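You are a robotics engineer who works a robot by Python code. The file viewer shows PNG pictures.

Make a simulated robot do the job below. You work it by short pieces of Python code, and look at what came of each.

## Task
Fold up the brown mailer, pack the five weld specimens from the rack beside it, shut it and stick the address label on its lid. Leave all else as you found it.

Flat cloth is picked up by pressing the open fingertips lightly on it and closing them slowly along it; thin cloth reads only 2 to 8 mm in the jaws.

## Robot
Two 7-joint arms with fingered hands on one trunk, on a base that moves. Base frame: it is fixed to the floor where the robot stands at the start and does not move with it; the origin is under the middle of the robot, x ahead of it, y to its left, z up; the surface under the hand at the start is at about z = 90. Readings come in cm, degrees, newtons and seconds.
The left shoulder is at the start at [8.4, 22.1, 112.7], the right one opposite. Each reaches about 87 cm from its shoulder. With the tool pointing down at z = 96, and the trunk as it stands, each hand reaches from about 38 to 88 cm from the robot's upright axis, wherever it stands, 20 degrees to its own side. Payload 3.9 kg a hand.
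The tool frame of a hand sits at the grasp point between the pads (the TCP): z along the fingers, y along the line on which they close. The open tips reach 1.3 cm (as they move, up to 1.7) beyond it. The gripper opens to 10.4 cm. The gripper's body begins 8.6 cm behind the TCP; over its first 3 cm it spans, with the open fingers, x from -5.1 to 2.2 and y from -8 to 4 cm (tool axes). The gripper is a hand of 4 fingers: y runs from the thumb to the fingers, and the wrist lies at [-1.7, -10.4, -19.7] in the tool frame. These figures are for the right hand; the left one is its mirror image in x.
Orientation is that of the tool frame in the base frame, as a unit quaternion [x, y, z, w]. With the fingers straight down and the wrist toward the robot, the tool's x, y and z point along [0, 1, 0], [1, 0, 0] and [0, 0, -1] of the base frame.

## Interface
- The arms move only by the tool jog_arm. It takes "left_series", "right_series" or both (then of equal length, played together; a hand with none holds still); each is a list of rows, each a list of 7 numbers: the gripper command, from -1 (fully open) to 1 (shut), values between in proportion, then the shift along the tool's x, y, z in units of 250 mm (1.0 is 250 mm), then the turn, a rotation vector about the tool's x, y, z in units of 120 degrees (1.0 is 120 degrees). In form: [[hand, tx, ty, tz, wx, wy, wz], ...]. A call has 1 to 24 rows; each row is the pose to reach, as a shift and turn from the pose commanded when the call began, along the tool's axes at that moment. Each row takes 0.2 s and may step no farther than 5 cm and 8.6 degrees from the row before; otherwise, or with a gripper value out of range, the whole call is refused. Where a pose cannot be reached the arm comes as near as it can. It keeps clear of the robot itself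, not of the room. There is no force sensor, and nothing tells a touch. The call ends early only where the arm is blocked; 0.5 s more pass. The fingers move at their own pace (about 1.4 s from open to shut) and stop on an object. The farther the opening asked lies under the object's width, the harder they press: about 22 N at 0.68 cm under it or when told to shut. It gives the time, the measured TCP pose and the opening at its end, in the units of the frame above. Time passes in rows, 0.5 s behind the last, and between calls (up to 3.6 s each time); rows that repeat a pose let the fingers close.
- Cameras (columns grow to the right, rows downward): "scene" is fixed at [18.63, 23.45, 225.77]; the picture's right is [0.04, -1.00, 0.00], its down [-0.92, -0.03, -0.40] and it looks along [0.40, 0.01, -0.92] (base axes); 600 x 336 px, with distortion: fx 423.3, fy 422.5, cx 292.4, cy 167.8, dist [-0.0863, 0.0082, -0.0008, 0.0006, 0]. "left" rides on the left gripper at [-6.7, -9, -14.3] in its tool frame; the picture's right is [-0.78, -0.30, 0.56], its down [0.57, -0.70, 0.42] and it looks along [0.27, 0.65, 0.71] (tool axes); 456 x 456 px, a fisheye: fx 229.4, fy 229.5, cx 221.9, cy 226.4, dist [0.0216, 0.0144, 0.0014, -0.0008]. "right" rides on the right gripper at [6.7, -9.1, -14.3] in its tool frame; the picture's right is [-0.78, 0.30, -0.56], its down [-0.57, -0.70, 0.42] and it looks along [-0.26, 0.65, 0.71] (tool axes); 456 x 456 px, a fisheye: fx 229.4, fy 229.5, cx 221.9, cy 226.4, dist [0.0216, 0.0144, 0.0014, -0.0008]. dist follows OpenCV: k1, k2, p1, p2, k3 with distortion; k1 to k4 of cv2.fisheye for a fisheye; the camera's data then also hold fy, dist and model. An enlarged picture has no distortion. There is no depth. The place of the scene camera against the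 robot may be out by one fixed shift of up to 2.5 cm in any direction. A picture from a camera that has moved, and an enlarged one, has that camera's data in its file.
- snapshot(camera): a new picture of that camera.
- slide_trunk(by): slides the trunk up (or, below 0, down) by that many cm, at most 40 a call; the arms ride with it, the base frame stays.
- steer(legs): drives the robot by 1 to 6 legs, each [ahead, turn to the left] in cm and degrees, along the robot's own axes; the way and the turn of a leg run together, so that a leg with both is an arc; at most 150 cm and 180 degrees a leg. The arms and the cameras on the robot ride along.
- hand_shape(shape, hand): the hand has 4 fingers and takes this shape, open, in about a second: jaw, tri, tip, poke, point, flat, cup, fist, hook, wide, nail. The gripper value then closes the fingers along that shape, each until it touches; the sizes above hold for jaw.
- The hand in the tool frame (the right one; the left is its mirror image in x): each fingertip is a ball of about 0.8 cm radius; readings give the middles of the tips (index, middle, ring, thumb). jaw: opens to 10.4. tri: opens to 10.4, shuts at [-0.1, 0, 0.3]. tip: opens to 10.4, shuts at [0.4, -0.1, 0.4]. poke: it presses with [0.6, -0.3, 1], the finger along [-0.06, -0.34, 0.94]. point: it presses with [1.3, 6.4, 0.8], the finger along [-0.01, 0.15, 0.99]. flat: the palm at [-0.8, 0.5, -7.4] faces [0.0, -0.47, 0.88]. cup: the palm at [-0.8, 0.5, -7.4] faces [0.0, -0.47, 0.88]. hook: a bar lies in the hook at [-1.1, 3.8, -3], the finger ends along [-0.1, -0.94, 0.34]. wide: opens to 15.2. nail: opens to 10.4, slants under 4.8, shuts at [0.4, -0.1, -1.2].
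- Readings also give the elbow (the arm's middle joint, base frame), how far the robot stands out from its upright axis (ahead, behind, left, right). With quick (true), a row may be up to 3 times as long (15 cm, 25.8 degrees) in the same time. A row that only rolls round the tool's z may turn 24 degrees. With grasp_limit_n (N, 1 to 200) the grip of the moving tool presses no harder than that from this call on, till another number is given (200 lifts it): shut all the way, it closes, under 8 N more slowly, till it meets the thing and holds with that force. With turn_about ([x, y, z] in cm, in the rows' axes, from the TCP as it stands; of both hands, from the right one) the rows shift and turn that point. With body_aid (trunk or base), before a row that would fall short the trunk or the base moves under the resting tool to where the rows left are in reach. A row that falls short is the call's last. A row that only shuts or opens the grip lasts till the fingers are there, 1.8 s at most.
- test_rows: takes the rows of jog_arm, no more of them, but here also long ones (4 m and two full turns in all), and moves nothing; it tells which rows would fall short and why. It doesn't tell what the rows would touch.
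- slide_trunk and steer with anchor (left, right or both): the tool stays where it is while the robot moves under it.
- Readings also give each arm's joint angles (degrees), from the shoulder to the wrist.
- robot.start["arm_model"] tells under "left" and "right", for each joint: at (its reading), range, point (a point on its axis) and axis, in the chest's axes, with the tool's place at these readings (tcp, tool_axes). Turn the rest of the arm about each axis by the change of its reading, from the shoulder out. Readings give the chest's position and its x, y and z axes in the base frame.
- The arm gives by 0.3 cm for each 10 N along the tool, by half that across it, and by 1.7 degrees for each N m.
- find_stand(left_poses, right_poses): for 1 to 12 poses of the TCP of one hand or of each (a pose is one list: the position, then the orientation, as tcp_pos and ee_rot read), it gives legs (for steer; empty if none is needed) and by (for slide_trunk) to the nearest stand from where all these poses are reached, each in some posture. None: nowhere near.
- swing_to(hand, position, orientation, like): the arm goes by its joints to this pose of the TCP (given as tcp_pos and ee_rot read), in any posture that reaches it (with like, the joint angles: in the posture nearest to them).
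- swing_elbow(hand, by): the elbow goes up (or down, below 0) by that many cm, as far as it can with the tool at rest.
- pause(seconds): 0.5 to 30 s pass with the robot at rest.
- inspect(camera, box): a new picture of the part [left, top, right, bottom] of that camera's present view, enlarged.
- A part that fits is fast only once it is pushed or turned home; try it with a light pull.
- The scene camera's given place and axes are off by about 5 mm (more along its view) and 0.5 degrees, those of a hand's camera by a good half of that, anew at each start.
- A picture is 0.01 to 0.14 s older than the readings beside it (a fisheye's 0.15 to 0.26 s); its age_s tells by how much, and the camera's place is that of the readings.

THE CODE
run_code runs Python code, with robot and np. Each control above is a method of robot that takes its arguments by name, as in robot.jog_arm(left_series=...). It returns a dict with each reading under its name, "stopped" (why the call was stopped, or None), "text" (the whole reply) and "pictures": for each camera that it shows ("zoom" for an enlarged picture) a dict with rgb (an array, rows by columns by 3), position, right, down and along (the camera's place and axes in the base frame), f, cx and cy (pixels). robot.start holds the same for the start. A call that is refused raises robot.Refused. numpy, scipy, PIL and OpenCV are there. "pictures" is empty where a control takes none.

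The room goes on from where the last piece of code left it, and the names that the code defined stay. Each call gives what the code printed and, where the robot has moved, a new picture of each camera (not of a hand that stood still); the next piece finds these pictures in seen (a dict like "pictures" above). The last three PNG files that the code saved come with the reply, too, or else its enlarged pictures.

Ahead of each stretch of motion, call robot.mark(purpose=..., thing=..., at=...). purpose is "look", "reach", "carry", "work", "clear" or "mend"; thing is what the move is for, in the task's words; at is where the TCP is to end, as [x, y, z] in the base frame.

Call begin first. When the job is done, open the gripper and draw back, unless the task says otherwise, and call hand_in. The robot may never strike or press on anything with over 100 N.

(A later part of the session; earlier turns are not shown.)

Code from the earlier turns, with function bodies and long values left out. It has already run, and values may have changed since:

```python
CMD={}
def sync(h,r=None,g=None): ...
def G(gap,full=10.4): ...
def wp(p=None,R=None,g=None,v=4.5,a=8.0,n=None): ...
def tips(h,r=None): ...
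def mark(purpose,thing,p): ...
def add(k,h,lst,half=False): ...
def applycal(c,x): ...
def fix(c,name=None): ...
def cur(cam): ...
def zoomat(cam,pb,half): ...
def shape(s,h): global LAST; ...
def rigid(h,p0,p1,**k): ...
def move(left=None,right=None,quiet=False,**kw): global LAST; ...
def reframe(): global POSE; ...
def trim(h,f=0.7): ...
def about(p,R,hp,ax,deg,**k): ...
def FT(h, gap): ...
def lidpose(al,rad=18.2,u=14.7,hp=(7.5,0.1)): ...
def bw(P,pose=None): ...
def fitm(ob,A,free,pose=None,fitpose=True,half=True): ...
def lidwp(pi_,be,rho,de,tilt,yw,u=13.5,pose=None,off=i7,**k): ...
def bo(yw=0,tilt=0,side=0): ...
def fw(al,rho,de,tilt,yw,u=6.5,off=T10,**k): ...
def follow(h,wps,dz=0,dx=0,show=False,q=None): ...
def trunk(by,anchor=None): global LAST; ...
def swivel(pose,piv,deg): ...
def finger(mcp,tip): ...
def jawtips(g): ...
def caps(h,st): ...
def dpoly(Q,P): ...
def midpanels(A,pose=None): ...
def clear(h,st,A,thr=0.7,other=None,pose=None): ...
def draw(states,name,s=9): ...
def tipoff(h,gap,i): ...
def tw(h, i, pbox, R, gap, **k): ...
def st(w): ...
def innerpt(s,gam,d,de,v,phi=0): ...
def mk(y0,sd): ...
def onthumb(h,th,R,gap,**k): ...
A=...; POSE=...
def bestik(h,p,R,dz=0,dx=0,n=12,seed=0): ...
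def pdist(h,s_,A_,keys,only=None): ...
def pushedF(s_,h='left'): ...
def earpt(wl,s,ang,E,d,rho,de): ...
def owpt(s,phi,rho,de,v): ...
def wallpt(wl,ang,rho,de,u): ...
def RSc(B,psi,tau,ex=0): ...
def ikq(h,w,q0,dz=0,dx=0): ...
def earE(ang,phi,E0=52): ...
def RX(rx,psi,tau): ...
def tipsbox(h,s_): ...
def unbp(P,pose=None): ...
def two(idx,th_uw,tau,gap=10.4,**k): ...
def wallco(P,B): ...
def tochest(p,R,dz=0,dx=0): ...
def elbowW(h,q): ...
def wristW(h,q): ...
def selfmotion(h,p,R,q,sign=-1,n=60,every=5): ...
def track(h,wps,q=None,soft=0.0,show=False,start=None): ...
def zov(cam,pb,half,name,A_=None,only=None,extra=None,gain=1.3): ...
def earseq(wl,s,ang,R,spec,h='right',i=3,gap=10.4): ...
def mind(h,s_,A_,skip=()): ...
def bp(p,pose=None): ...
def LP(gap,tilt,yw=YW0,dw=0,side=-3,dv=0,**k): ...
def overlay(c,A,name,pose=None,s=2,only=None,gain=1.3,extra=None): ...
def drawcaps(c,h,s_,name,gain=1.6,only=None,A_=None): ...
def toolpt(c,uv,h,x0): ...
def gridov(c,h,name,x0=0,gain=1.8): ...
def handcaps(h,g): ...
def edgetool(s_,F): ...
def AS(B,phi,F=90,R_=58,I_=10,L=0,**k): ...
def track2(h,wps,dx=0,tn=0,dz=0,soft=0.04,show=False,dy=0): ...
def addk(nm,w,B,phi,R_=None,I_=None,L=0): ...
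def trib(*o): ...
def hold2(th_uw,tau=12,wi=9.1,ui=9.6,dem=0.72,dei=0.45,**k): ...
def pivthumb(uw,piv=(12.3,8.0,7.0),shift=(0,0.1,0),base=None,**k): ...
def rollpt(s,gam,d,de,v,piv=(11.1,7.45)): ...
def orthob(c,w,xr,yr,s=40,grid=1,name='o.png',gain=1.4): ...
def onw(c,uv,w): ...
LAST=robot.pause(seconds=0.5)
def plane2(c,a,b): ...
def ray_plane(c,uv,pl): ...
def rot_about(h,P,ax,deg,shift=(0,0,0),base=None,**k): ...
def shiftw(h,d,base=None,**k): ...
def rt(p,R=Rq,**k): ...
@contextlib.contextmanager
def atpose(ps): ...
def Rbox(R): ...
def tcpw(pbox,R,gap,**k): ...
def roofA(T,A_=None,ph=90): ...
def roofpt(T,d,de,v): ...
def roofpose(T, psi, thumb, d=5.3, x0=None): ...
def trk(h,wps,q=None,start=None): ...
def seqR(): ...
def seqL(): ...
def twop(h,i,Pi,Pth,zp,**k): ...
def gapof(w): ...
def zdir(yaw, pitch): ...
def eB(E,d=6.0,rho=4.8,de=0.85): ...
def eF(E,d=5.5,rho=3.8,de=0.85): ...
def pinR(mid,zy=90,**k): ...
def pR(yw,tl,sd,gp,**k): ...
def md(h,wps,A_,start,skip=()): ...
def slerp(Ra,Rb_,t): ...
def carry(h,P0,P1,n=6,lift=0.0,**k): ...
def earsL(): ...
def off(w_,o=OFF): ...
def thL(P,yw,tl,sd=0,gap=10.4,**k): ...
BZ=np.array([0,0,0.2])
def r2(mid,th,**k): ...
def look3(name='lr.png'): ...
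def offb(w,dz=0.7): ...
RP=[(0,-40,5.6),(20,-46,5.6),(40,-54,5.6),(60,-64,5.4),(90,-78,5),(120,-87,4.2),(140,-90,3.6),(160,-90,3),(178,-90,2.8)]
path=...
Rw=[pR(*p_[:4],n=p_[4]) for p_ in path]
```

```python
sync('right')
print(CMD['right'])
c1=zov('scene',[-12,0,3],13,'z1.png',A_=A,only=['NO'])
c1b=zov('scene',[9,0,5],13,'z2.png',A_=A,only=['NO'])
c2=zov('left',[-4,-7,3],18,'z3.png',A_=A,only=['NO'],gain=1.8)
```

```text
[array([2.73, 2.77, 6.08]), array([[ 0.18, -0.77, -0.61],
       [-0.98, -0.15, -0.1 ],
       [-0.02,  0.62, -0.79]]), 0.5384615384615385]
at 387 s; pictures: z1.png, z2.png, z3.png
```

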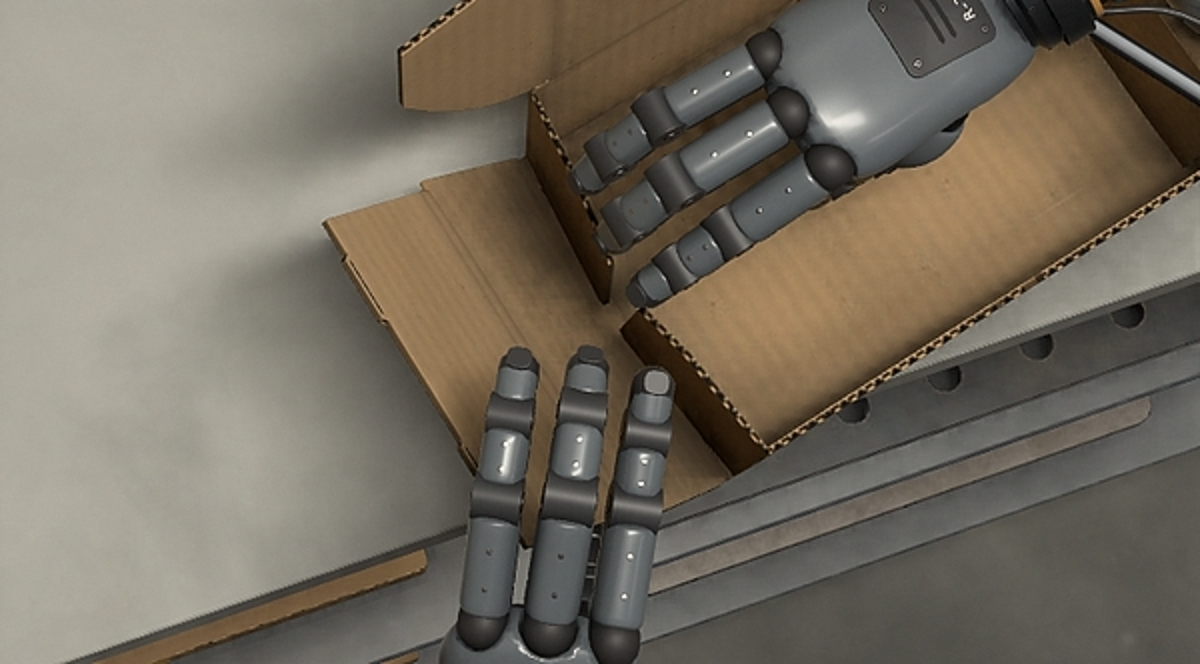

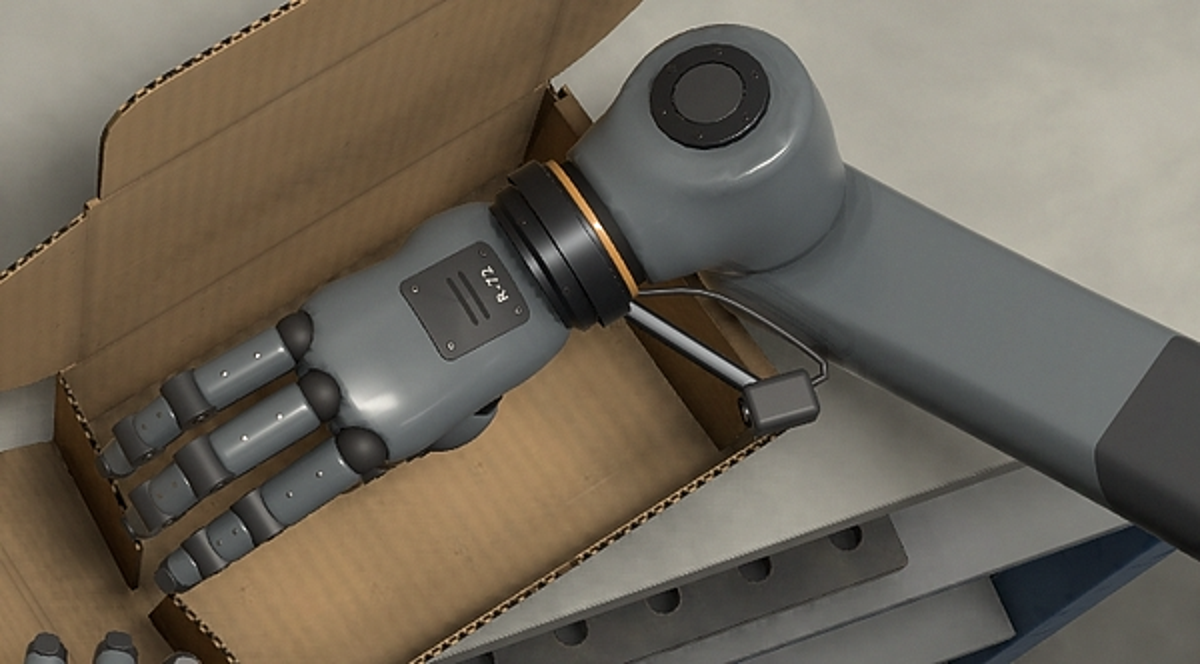

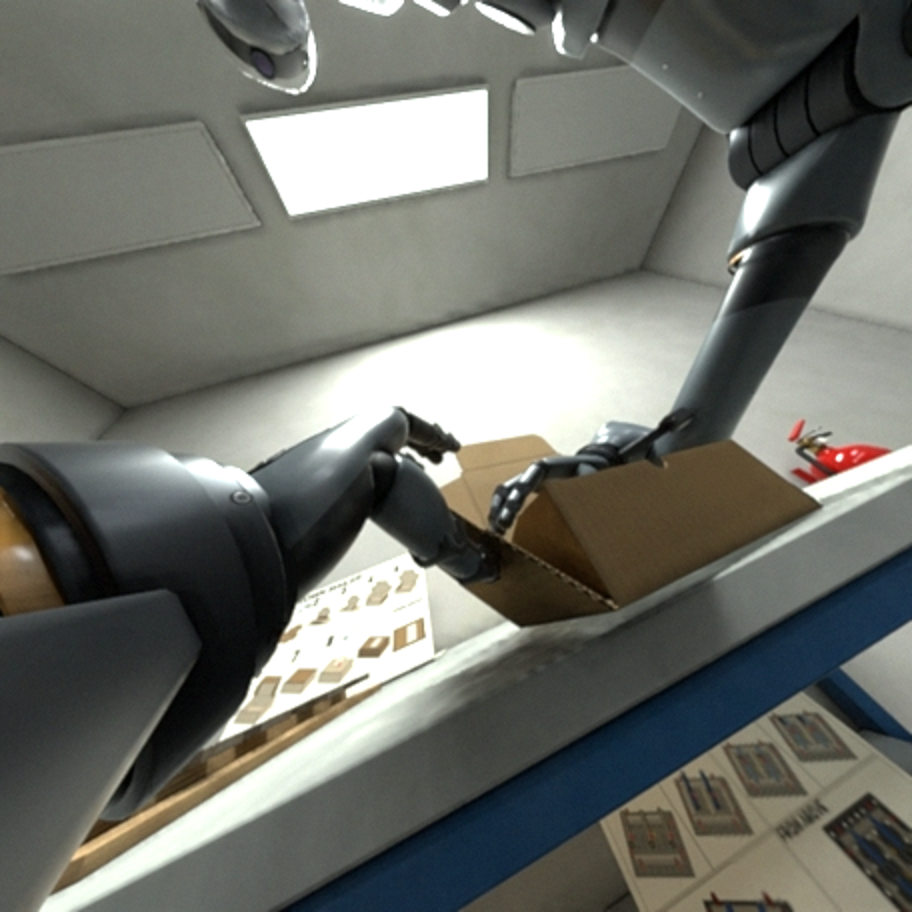

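```python
CMD['right'][2]=G(9.6)
A['Rl']=0;A['Il']=0
ob=[(c1,'Il',2,(323,221)),(c1,'Ol',2,(420,184)),(c1,'F',6,(768,452)),(c1,'Ol',0,(732,476)),(c1,'Ol',3,(526,156)),(c1,'B',3,(530,92)),(c1b,'B',2,(560,88)),(c2,'Ol',0,(619,606)),(c2,'Ol',3,(521,627)),(c2,'F',2,(731,439)),(c2,'F',1,(821,503))]
ps,A2=fitm(ob,A,['Ol','F','B','Il'],pose=list(POSE))
print(np.round(trib((c1,(732,476)),(c2,(619,606))),2),np.round(trib((c1,(526,156)),(c2,(521,627))),2))
with atpose(ps):
    print(np.round([unbp(t) for t in tips('right')],2)); print(np.round([unbp(t) for t in tips('left')],2))
    print(clear('right',CMD['right'],A2,2.0))
```

```text
pose [10.35  4.2  12.44] {'Ol': 47.1, 'F': 84.5, 'B': 87.0, 'Il': 7.4} res [0.02 0.02 0.19 0.07 0.07 0.22 0.22 0.72 0.77 0.13 0.15]
Traceback (most recent call last):
  File "code222", line 6, in <module>
    print(np.round(trib((c1,(732,476)),(c2,(619,606))),2),np.round(trib((c1,(526,156)),(c2,(521,627))),2))
          ~~~~~~~~^^^^^^^^^^^^^^^^^^^^^^^^^^^^^^^^^^^^^^^
ValueError: setting an array element with a sequence. The requested array has an inhomogeneous shape after 1 dimensions. The detected shape was (2,) + inhomogeneous part.
at 387 s; pictures: none, as the robot has not moved
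```

```python
print(trib((c1,(732,476)),(c2,(619,606))),trib((c1,(526,156)),(c2,(521,627))))
with atpose(ps):
    print(np.round([unbp(t) for t in tips('right')],2)); print(np.round([unbp(t) for t in tips('left')],2))
    print(clear('right',CMD['right'],A2,2.0))
for c in caps('right',CMD['right']): print(c)
```

```text
(array([-10.29,  -7.09,   0.9 ]), [0.02, 0.02]) (array([-10.79,   7.73,   0.9 ]), [0.13, 0.13])
[[-12.18  -0.88   8.99]
 [-12.28   1.38   9.19]
 [-11.98   3.71   9.47]
 [ -3.47   0.14   2.44]]
[[-15.36  -4.89  16.43]
 [-17.08  -3.34  16.74]
 [-18.97  -1.92  16.6 ]
 [-16.83  -4.78   5.34]]
ringT/EBl:1.4 thT/base:1.5 midT/EBl:1.7 thT/table:1.7 idxT/EFl:1.8 wrist/Dr:2.0
('idxP', array([ 5.46,  1.99, 13.59]), array([ 1.22,  1.21, 12.28]), 1.0)
('idxM', array([ 1.22,  1.21, 12.28]), array([-0.61,  0.89, 10.61]), 0.92)
('idxT', array([-0.61,  0.89, 10.61]), array([-1.63,  0.73,  9.2 ]), 0.82)
('palm', array([ 5.46,  1.99, 13.59]), array([11.75,  3.59, 12.71]), 1.35)
('midP', array([ 4.67,  4.08, 13.7 ]), array([ 0.36,  3.32, 12.66]), 1.0)
('midM', array([ 0.36,  3.32, 12.66]), array([-1.31,  3.05, 10.81]), 0.92)
('midT', array([-1.31,  3.05, 10.81]), array([-2.05,  2.95,  9.23]), 0.82)
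('palm', array([ 4.67,  4.08, 13.7 ]), array([11.44,  5.32, 12.75]), 1.35)
('ringP', array([ 4.67,  6.32, 13.68]), array([ 0.28,  5.62, 12.97]), 1.0)
('ringM', array([ 0.28,  5.62, 12.97]), array([-1.45,  5.38, 11.18]), 0.92)
('ringT', array([-1.45,  5.38, 11.18]), array([-2.22,  5.31,  9.61]), 0.82)
('palm', array([ 4.67,  6.32, 13.68]), array([11.12,  7.05, 12.78]), 1.35)
('thT', array([8.2 , 3.76, 4.07]), array([6.97, 3.62, 2.52]), 0.84)
('thI', array([8.2 , 3.76, 4.07]), array([8.2 , 3.76, 4.07]), 1.0)
('thM', array([9.63, 3.91, 7.2 ]), array([8.2 , 3.76, 4.07]), 0.9)
('thK', array([9.63, 3.91, 7.2 ]), array([9.63, 3.91, 7.2 ]), 1.2)
('thP', array([10.11,  3.68, 12.45]), array([9.82, 3.93, 7.94]), 1.3)
('flange', array([15.75,  6.73, 13.3 ]), array([17.1 ,  6.97, 13.75]), 3.6)
('wrist', array([21.18,  7.69, 14.82]), array([22.47,  7.92, 15.19]), 5.0)
('cam', array([20.47, -1.12, 11.73]), array([24.09, -1.49, 12.28]), 1.8)
('camarm', array([20.46, -0.72, 11.82]), array([17.72,  3.34, 12.82]), 1.0)
at 387 s; pictures: none, as the robot has not moved
```

```python
POSE[:]=ps; A.update(A2); A['Ol']=50
def pR2(yw,tl,sd,gp,P,**k): return tw('right',3,np.array(P,float),bo(yw,tl,sd),gp,**k)
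path=[(86,36,1,7.8,(-3.5,0,3.0),2),(78,29,4,5.6,(-3.4,-0.2,2.7),2),(64,21,8,3.9,(-3.2,-0.4,1.9),2),(45,16,10,2.9,(-3.1,-0.5,1.4),3),(20,13,12,2.4,(-3.1,-0.5,1.3),3),(-4,12,12,2.4,(-3.1,-0.4,1.1),3),(-4,12,12,2.4,(-3.1,-0.4,0.3),1)]
Rw=[pR2(*p_[:5],n=p_[5]) for p_ in path]
for p_,w in zip(path,Rw):
    print(p_,np.round(tipsbox('right',st(w)),1).tolist()[:3]); print('     ',clear('right',st(w),A,2.2,other=CMD['left']))
print(track2('right',Rw))
c1=zov('scene',[0,0,3],20,'z1.png',A_=A)
```

```text
(86, 36, 1, 7.8, (-3.5, 0, 3.0), 2) [[-11.2, -0.4, 8.3], [-11.1, 1.7, 8.3], [-10.7, 4.0, 8.6]]
      ringT/EBl:0.7 midT/EBl:0.7 idxT/EFl:1.1 idxT/EBl:1.7 thT/base:2.0 thT/table:2.2
(78, 29, 4, 5.6, (-3.4, -0.2, 2.7), 2) [[-9.7, 0.4, 6.1], [-9.3, 2.4, 5.9], [-8.7, 4.5, 6.1]]
      idxT/EBl:1.0 midM/EBl:1.2 midT/EBl:1.2 idxT/EFl:1.4 idxM/EBl:1.5 thT/base:1.7 ringM/EBl:1.7 ringT/EBl:1.8 idxM/EFl:1.8
(64, 21, 8, 3.9, (-3.2, -0.4, 1.9), 2) [[-8.1, 1.3, 3.8], [-7.2, 3.1, 3.5], [-6.2, 4.9, 3.6]]
      thT/base:0.9 ringP/L:1.0 ringP/B:1.0 thT/table:1.1 ringM/L:1.1 ringM/B:1.1 ringT/B:1.4 palm/L:1.9 idxM/EBl:2.2
(45, 16, 10, 2.9, (-3.1, -0.5, 1.4), 3) [[-6.6, 2.1, 2.6], [-5.3, 3.5, 2.3], [-3.7, 4.8, 2.3]]
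      thT/base:0.4 ringP/B:0.4 ringM/B:0.5 thT/table:0.6 ringP/L:0.9 ringM/L:1.0 ringT/B:1.0 midT/base:1.3 ringT/base:1.3
(20, 13, 12, 2.4, (-3.1, -0.5, 1.3), 3) [[-5.0, 2.9, 2.2], [-3.3, 3.6, 1.8], [-1.3, 4.2, 1.8]]
      thT/base:0.3 thT/table:0.5 ringP/B:0.7 ringM/B:0.7 ringT/base:0.8 midT/base:0.8 ringT/table:1.0 midT/table:1.0 idxT/base:1.2
(-4, 12, 12, 2.4, (-3.1, -0.4, 1.1), 3) [[-3.5, 3.5, 2.0], [-1.6, 3.4, 1.6], [0.4, 3.2, 1.5]]
      thT/base:0.1 thT/table:0.3 ringT/base:0.5 midT/base:0.5 ringT/table:0.7 midT/table:0.7 idxT/base:1.0 idxT/table:1.2 thI/base:1.6
(-4, 12, 12, 2.4, (-3.1, -0.4, 0.3), 1) [[-3.5, 3.5, 1.2], [-1.6, 3.4, 0.8], [0.4, 3.2, 0.7]]
      thT/base:-0.7 thT/table:-0.5 ringT/base:-0.3 midT/base:-0.3 ringT/table:-0.1 midT/table:-0.1 idxT/base:0.2 idxT/table:0.4 thI/base:0.8
[49, 50, 51, 55, 53, 50, 47, 44, 41, 39, 36, 33, 31, 28, 24, 21, 18, 20]
at 389 s; pictures: z1.png
```

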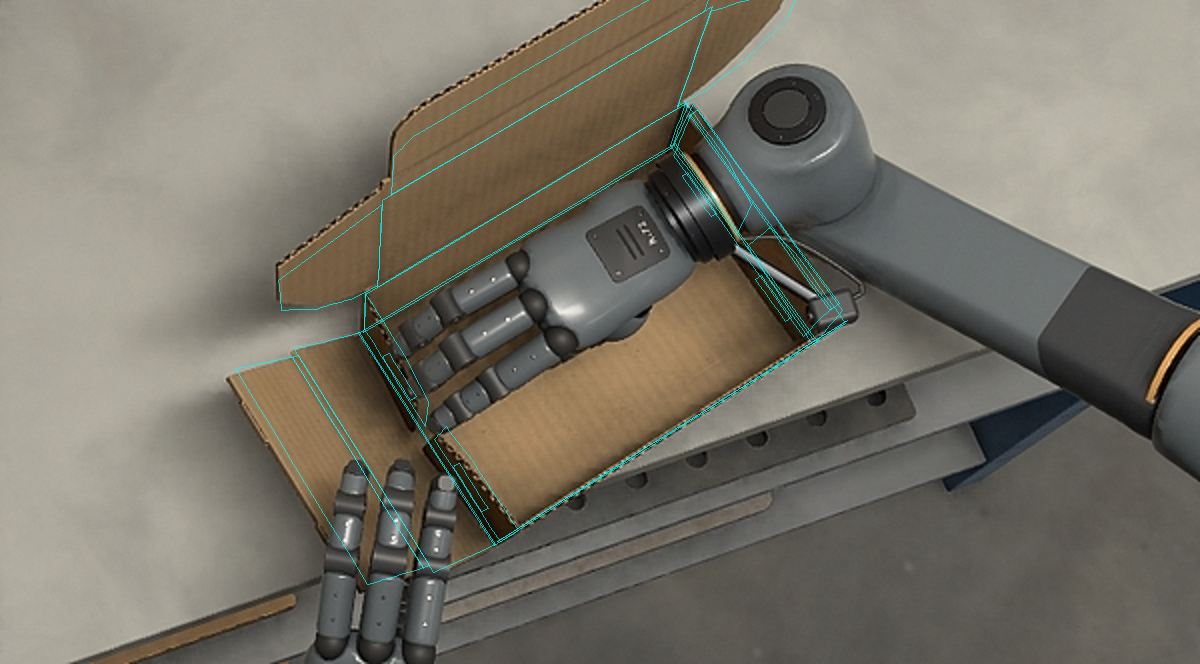

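```python
mark('mend','brown mailer: pin the base again, clear of the left wall',Rw[-1]['p'])
move(None,Rw)
c1=zov('scene',[-4,0,3],18,'z1.png',A_=A,only=['NO'])
c2=zov('left',[-12,0,4],14,'z2.png',A_=A)
c3=zov('right',[-12,0,4],14,'z3.png',A_=A)
```

```text
t 392.9
 left p[-5.1  -4.23 10.91] err[ 0.   -0.12  0.04] rot[0.45 0.33 0.08] gap 9.1 q[-21, 10, -49, 100, -2, 46, -9]
    tool tips [[-1.23, 5.71, 0.33], [1.1, 6.01, 0.35], [3.48, 5.84, 0.19], [-0.02, -5.61, 0.04]]
    box tips [[-3.64, -4.22, 16.58], [-5.67, -3.07, 16.89], [-7.84, -2.08, 16.75], [-5.29, -4.5, 5.31]]
 right p[7.29 4.91 1.93] err[ 0.04 -0.11  0.94] rot[-0.11 -0.26 -0.17] gap 2.48 q[26, 85, -78, 126, -21, -41, 120]
    tool tips [[0.87, 1.94, 0.43], [-1.14, 1.99, 0.45], [-3.13, 2.01, 0.01], [0.05, -1.69, 0.21]]
    box tips [[6.16, 6.76, 2.09], [8.1, 7.09, 1.67], [10.12, 7.31, 1.69], [7.36, 3.3, 1.4]]
at 394 s; pictures: scene, right, z1.png, z2.png, z3.png
```

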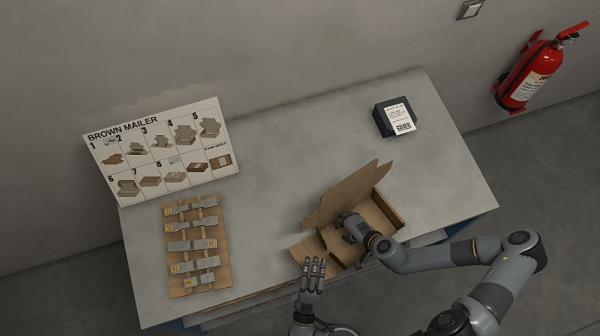

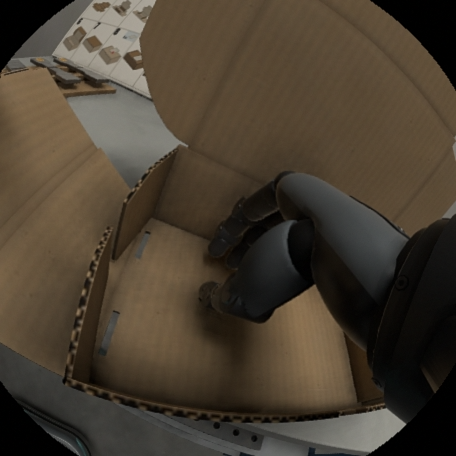

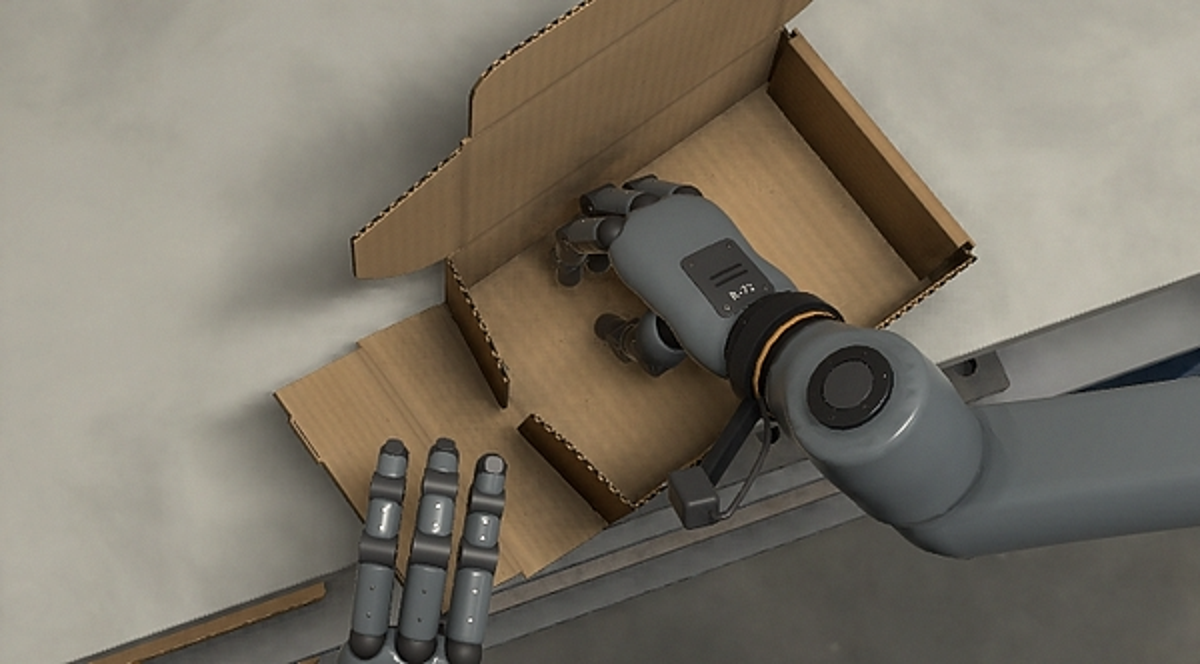

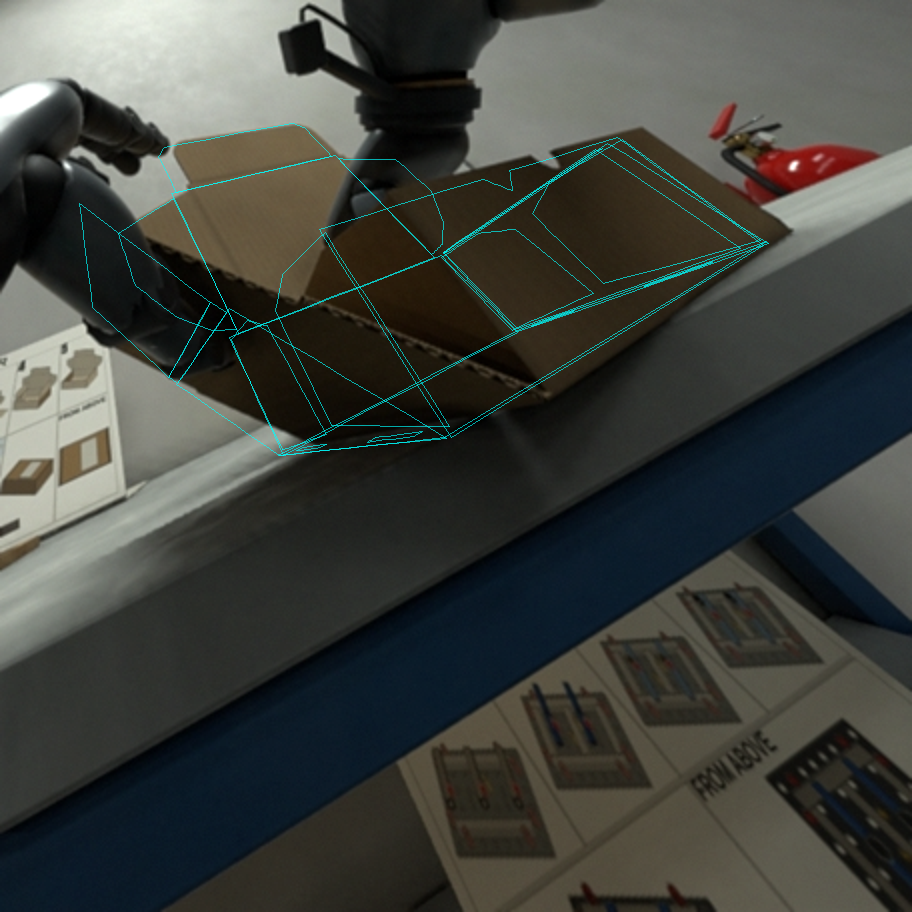

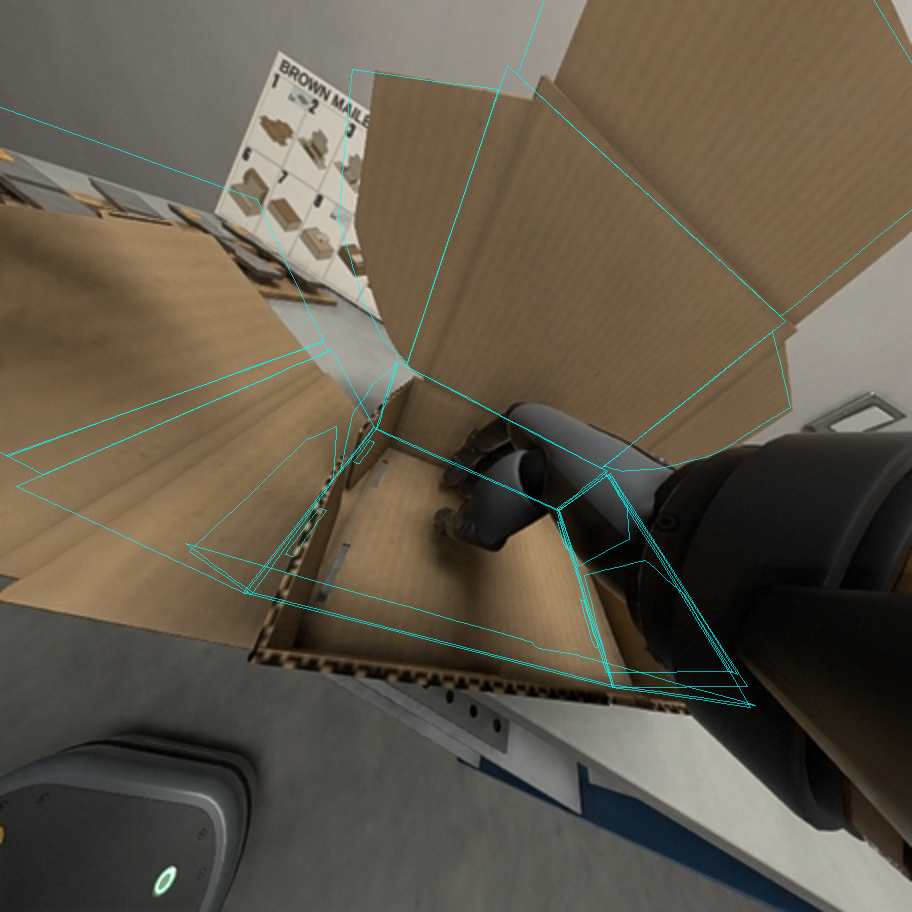

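```python
A['Ol']=40
ob=[(c1,'Il',2,(274,394)),(c1,'Ol',2,(357,343)),(c1,'F',6,(632,507)),(c1,'Ol',0,(609,524)),(c1,'Ol',1,(527,579)),(c1,'Ol',3,(445,302)),(c1,'B',3,(447,259)),(c1,'B',2,(791,31)),(c1,'F',2,(974,258))]
ps,A2=fitm(ob,A,['Ol','F','B','Il'],pose=list(POSE))
POSE[:]=ps; A.update(A2)
print(trib((c1,(609,524)),(c2,(551,398))),trib((c1,(974,258)),(c2,(640,127))))
print(np.round([unbp(t) for t in tips('right')],2)); print(np.round([unbp(t) for t in tips('left')],2))
print(clear('right',CMD['right'],A,2.0)); print(clear('left',CMD['left'],A,2.0))
c2=zov('left',[-12,0,4],14,'z2.png',A_=A)
c3=zov('right',[-12,0,4],10,'z3.png',A_=A)
c1=zov('scene',[-4,0,3],18,'z1.png',A_=A)
```

```text
pose [12.92  3.73 15.72] {'Ol': 37.5, 'F': 86.4, 'B': 86.4, 'Il': 4.6} res [0.06 0.06 0.03 0.25 0.07 0.12 0.18 0.15 0.2 ]
(array([-11.53,  -7.28,   0.05]), [0.07, 0.07]) (array([11.25, -7.83,  7.58]), [0.05, 0.05])
[[-5.64  4.71  2.07]
 [-3.7   4.5   1.65]
 [-1.71  4.17  1.67]
 [-5.42  1.08  1.39]]
[[-17.95  -3.14  16.44]
 [-19.58  -1.5   16.76]
 [-21.39   0.03  16.62]
 [-19.6   -2.97   5.27]]
thT/base:-0.7 thT/table:-0.5 ringT/base:-0.3 midT/base:-0.3 ringT/table:-0.1 midT/table:-0.1 idxT/base:0.2 idxT/table:0.4 midP/B:0.5
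thT/Il:0.1 thT/Rl:0.4 thI/Il:0.7 thM/Il:0.8 thT/Ol:1.0 thP/Il:1.0 thK/Il:1.1 thI/Rl:1.6 thM/Rl:1.7
at 398 s; pictures: z2.png, z3.png, z1.png
```

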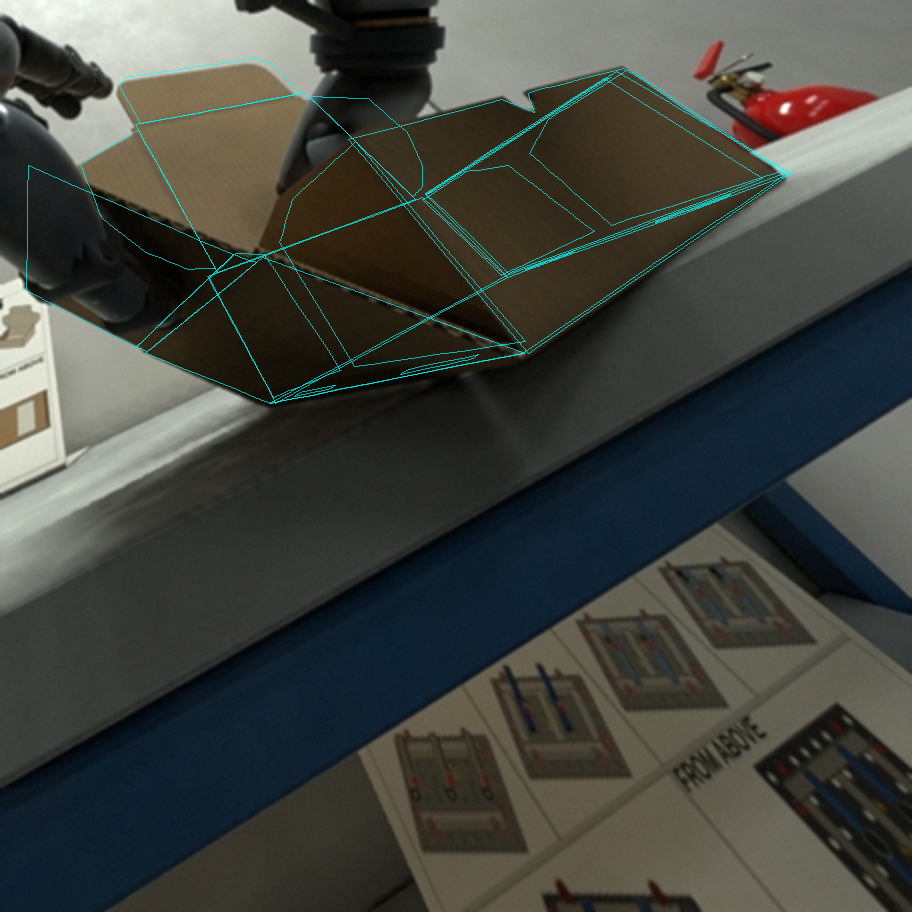

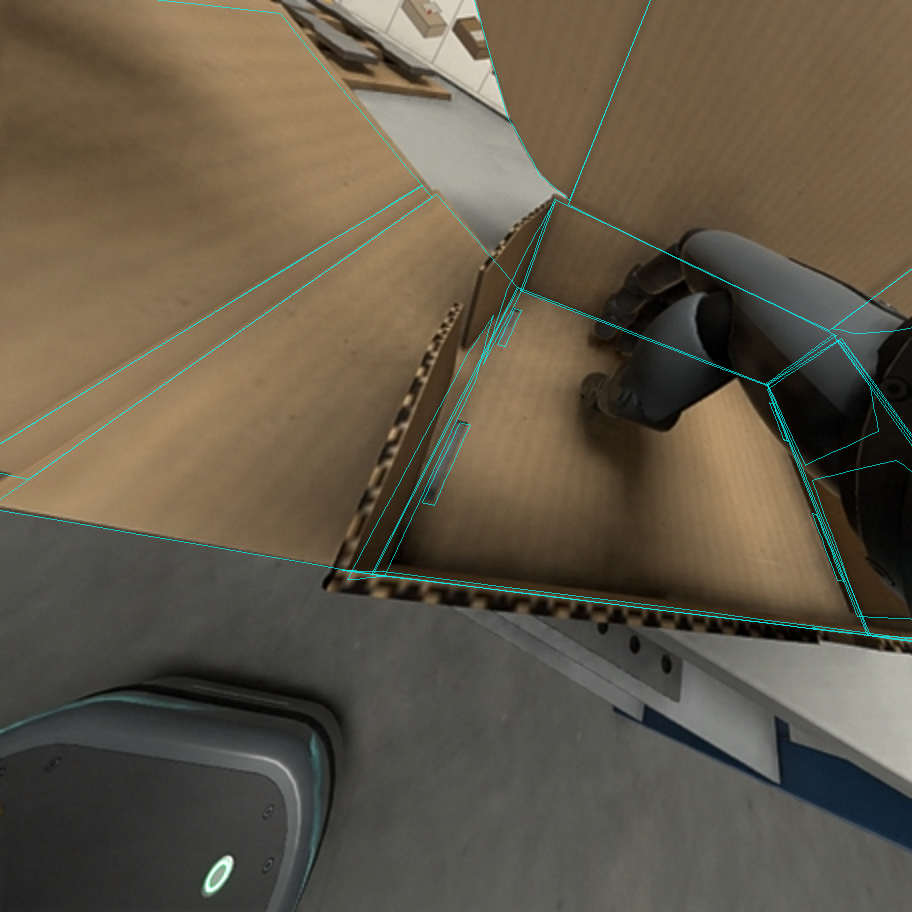

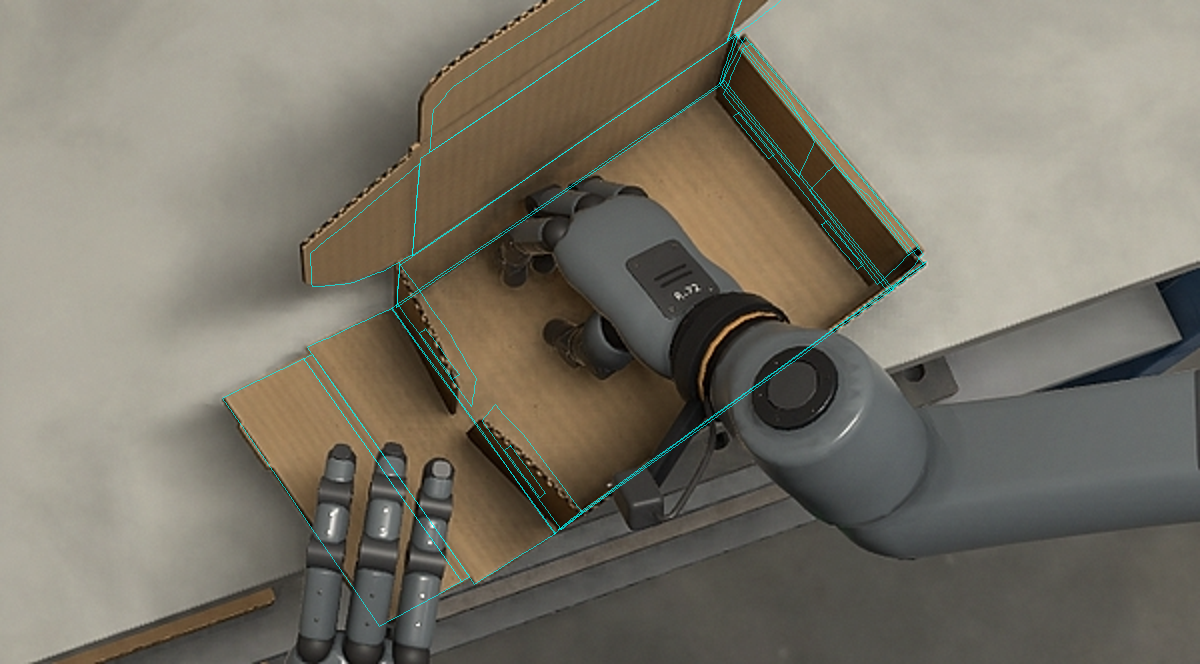

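```python
A['EFl']=81;A['EBl']=80
PINL=np.array([-2.7,-0.4,0.45])
Rw=[pR2(-6,12,12,2.4,(-5.3,1.0,1.7),n=1),pR2(-4,12,12,2.4,(-2.8,-0.3,1.6),n=1),pR2(-4,12,12,2.4,PINL,n=1)]
print(track2('right',Rw))
sR=st(offb(Rw[-1],0.9))
arc=[(45,7.0,-3.6),(55,6.3,-4.2),(66,5.8,-4.5),(78,5.6,-4.5)]
Lw=[thL(owpt(-1,ph,rho,0.85,v)+BZ,-40,86,sd) for (ph,rho,v),sd in zip(arc,(0,0,0,0))]
for w,(ph,_,_) in zip(Lw,arc):
    A_=dict(A);A_['Ol']=ph
    print(ph,np.round(tipsbox('left',st(w)),1).tolist()); print('   ',clear('left',st(w),A_,1.2,other=sR))
Lr=[roofpose(T,psi,(-12.6,-4.5,wt))[0] for T,psi,wt in RP]
for w,(T,psi,wt) in zip(Lr,RP):
    print(T,clear('left',st(w),roofA(T),0.8,other=sR)); print('      R:',clear('right',sR,roofA(T),1.3))
print(track2('left',Lw+Lr,show=True))
```

```text
[20, 18, 19, 21]
45 [[-15.7, -3.5, 16.5], [-17.4, -2.0, 16.5], [-19.5, -0.8, 16.5], [-17.4, -3.6, 4.6]]
    thT/Ol:-0.2 thT/Rl:-0.2 thT/Il:0.2 thI/Il:0.3 thI/Rl:0.3 thM/Rl:0.4 thM/Il:0.4 thI/Ol:0.5 thM/Ol:0.6
55 [[-14.5, -4.1, 16.8], [-16.2, -2.6, 16.8], [-18.3, -1.4, 16.9], [-16.1, -4.2, 5.0]]
    thT/Ol:-0.2 thT/Rl:0.3 thI/Ol:0.5 thI/Rl:0.5 thM/Ol:0.6 thM/Rl:0.6 thI/Il:0.7 thT/Il:0.7 thM/Il:0.8
66 [[-13.3, -4.4, 17.1], [-15.0, -2.9, 17.1], [-17.1, -1.7, 17.1], [-14.9, -4.5, 5.3]]
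    thT/Ol:-0.2 thT/Rl:0.7 thI/Ol:0.7 thM/Ol:0.8 thI/Rl:0.8 thM/Rl:0.9 thI/Il:1.2
78 [[-12.2, -4.4, 17.5], [-13.9, -2.9, 17.5], [-16.0, -1.7, 17.5], [-13.8, -4.5, 5.6]]
    thT/Ol:-0.1 thT/EFl:0.8 thT/Rl:0.9 thI/Ol:0.9 idxP/Il:0.9 idxM/Il:0.9 thM/Ol:1.0 thI/Rl:1.2
0 idxT/Il:-0.2 thT/Ol:-0.1 thT/EFl:0.2 idxM/Il:0.8
      R: thT/base:0.3 thT/table:0.5 ringT/base:0.8 midT/base:0.8 ringT/table:1.0 midT/table:1.0 idxT/base:1.2
20 idxT/Il:-0.2 thT/Ol:-0.1 thT/EFl:0.2
      R: thT/base:0.3 thT/table:0.5 ringT/base:0.8 midT/base:0.8 ringT/table:1.0 midT/table:1.0 idxT/base:1.2
40 idxT/Il:-0.2 thT/Ol:-0.1 thT/EFl:0.2
      R: thT/base:0.3 thT/table:0.5 ringT/base:0.8 midT/base:0.8 ringT/table:1.0 midT/table:1.0 idxT/base:1.2
60 idxT/Il:-0.2 thT/Ol:-0.1 thT/EFl:0.2 midT/Il:0.7 idxP/o_cam:1.4 idxM/o_cam:1.5
      R: thT/base:0.3 thT/table:0.5 ringT/base:0.8 midT/base:0.8 ringT/table:1.0 midT/table:1.0 idxT/base:1.2
90 idxT/Il:-0.2 thT/Ol:-0.1 midT/Il:0.2 thT/EFl:0.2
      R: thT/base:0.3 thT/table:0.5 ringT/base:0.8 midT/base:0.8 ringT/table:1.0 midT/table:1.0 idxP/Il:1.0 thP/Il:1.1 idxT/base:1.2
120 thT/Ol:-0.1 idxT/Il:-0.1 midT/Il:-0.0 thT/EFl:0.2 ringT/Il:0.3 midM/o_thP:1.5 midM/o_thK:1.6 midT/o_thP:1.6 midT/o_thK:1.7
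      R: thT/base:0.3 thT/table:0.5 ringT/base:0.8 midT/base:0.8 ringT/table:1.0 midT/table:1.0 idxT/base:1.2
140 thT/Ol:-0.1 midT/Il:-0.1 idxT/Il:-0.1 ringT/Il:0.2 thT/EFl:0.2 thI/Ol:0.7 midP/o_thP:1.5 midM/o_thP:1.6 midM/o_thK:1.7
      R: thT/base:0.3 thT/table:0.5 ringT/base:0.8 midT/base:0.8 ringT/table:1.0 midT/table:1.0 idxT/base:1.2
160 thT/Ol:-0.1 midT/Il:-0.0 idxT/Il:-0.0 ringT/Il:0.1 thT/EFl:0.2 thI/Ol:0.7 thM/Ol:0.8
      R: thT/base:0.3 thT/table:0.5 ringT/base:0.8 midT/base:0.8 ringT/table:1.0 midT/table:1.0 idxT/base:1.2
178 thT/Ol:-0.1 midT/Il:-0.0 idxT/Il:-0.0 ringT/Il:0.1 thT/EFl:0.2 thI/Ol:0.5 thK/Ol:0.5 thK/Rl:0.5 thM/Ol:0.5
      R: thT/base:0.3 thT/table:0.5 ringT/base:0.8 midT/base:0.8 ringT/table:1.0 midT/table:1.0 idxT/base:1.2
[-24   5 -51  97  -1  46 -15] 0.0
[-24   3 -52  97  -1  45 -17] 0.0
[-24   2 -53  96  -1  45 -18] 0.0
[-24   1 -54  95  -1  44 -19] 0.0
[-21  -1 -54  89   2  52 -19] 0.0
[-17  -2 -55  82   5  60 -19] 0.0
[-18   2 -55  88   2  51 -19] 0.0
[-17   5 -55  94  -1  41 -18] 0.0
[-17   7 -56  97  -2  34 -17] 0.0
[-15  10 -56 101  -4  27 -15] 0.0
[-13  12 -57 104  -5  21 -13] 0.0
[-10  15 -58 106  -5  13  -9] 0.0
[ -5  18 -59 109  -5   6  -5] 0.0
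[  0  21 -62 111  -4   0  -1] 0.0
[  6  24 -64 113  -1  -7   3] 0.0
[ 13  27 -67 114   3 -14   6] 0.0
[ 21  29 -70 115   8 -19   9] 0.0
[ 29  31 -73 116  15 -24  11] 0.0
[ 35  31 -75 115  22 -28  13] 0.0
[ 42  31 -77 115  30 -33  13] 0.0
[ 48  30 -79 113  38 -36  13] 0.0
[ 51  29 -80 112  43 -39  13] 0.0
[ 54  28 -81 110  47 -43  13] 0.0
[ 58  25 -82 108  51 -50  14] 0.0
[ 61  23 -83 106  54 -55  14] 0.0
[ 64  20 -83 103  58 -60  15] 0.0
[33, 28, 26, 25, 24, 22, 21, 25, 28, 30, 33, 35, 38, 35, 33, 31, 30, 29, 28, 29, 29, 31, 32, 34, 36, 38, 41]
at 398 s; pictures: none, as the robot has not moved
```

```python
PINL=np.array([-2.7,-0.4,0.35])
Rw=[pR2(-6,12,12,2.4,(-5.0,0.9,1.8),n=1),pR2(-4,12,12,2.4,(-2.8,-0.3,1.7),n=1),pR2(-4,12,12,2.4,PINL,n=1),pR2(-4,12,12,2.4,PINL,n=11)]
w0,x0=roofpose(0,-40,(-12.6,-4.5,5.6))
R0=w0['R']; Rc=CMD['left'][1]
Lw=[wp(CMD['left'][0],Rc,CMD['left'][2],n=4)]
arc=[(45,7.0,-3.6,0.1),(55,6.3,-4.1,0.3),(66,5.8,-4.4,0.55),(78,5.6,-4.5,0.8),(89,5.5,-4.5,1.0)]
for ph,rho,v,t in arc:
    Lw.append(tw('left',3,owpt(-1,ph,rho,0.85,v)+BZ,slerp(Rc,R0,t),10.4,n=2))
for w,(ph,_,_,_) in zip(Lw[1:],arc):
    A_=dict(A);A_['Ol']=ph
    print(ph,np.round(tipsbox('left',st(w)),1).tolist()); print('   ',clear('left',st(w),A_,1.2,other=st(offb(Rw[-1],0.9))))
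```

```text
45 [[-15.9, -3.7, 16.5], [-17.5, -2.1, 16.5], [-19.5, -0.7, 16.5], [-17.4, -3.6, 4.6]]
    thT/Ol:-0.2 thT/Rl:-0.2 thT/Il:0.2 thI/Il:0.4 thI/Rl:0.4 thM/Il:0.5 thM/Rl:0.5 thI/Ol:0.6 thM/Ol:0.7
55 [[-15.0, -4.3, 16.9], [-16.7, -2.7, 16.8], [-18.7, -1.4, 16.8], [-16.1, -4.1, 5.0]]
    thT/Ol:-0.2 thT/Rl:0.3 thI/Ol:0.6 thI/Rl:0.6 thM/Ol:0.7 thM/Rl:0.7 thT/Il:0.8 thI/Il:0.8 thM/Il:0.9
66 [[-14.3, -4.7, 17.2], [-16.0, -3.2, 17.1], [-18.0, -1.9, 17.0], [-14.9, -4.4, 5.3]]
    thT/Ol:-0.2 thT/Rl:0.7 thI/Ol:0.8 thM/Ol:0.9 thI/Rl:1.0 idxP/Il:1.1 thM/Rl:1.1
78 [[-13.6, -4.9, 17.6], [-15.3, -3.4, 17.4], [-17.4, -2.2, 17.2], [-13.8, -4.5, 5.6]]
    thT/Ol:-0.1 thT/EFl:0.8 thT/Rl:0.9 thI/Ol:1.0 thM/Ol:1.1 idxM/Il:1.1
89 [[-12.9, -5.0, 17.7], [-14.6, -3.6, 17.6], [-16.7, -2.3, 17.3], [-12.7, -4.5, 5.8]]
    thT/EFl:-0.2 thT/Ol:-0.1 thT/Rl:1.0 thI/Ol:1.0 thI/EFl:1.1 thM/Ol:1.1
at 398 s; pictures: none, as the robot has not moved
```

```python
mark('work','brown mailer: raise the left side wall upright',Lw[-1]['p'])
move(Lw,Rw)
A['Ol']=89;A['EFl']=A['EBl']=89
c1=zov('scene',[-4,0,3],18,'z1.png',A_=A)
c2=zov('left',[-12,0,6],14,'z2.png',A_=A)
c3=zov('right',[-12,0,4],10,'z3.png',A_=A)
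```

```text
t 401.3
 left p[ 1.11 -4.47 11.79] err[-0.03 -0.1  -0.  ] rot[0.43 0.33 0.  ] gap 10.25 q[-20, -2, -55, 87, 2, 57, -18]
    tool tips [[-1.23, 5.71, 0.33], [1.1, 6.01, 0.35], [3.48, 5.84, 0.19], [-0.1, -5.84, 0.18]]
    box tips [[1.83, -4.88, 17.58], [-0.31, -3.91, 17.72], [-2.52, -3.07, 17.37], [1.82, -4.14, 6.0]]
 right p[10.3   4.93  1.65] err[0.13 0.43 0.61] rot[ 0.38 -0.48 -0.14] gap 2.36 q[22, 90, -75, 123, -28, -31, 126]
    tool tips [[0.87, 1.94, 0.43], [-1.11, 1.88, 0.47], [-3.13, 2.01, 0.01], [0.02, -1.55, 0.23]]
    box tips [[9.06, 6.7, 1.82], [10.96, 7.04, 1.37], [12.99, 7.49, 1.44], [10.46, 3.46, 1.11]]
at 401 s; pictures: scene, right, left, z1.png, z2.png, z3.png
```

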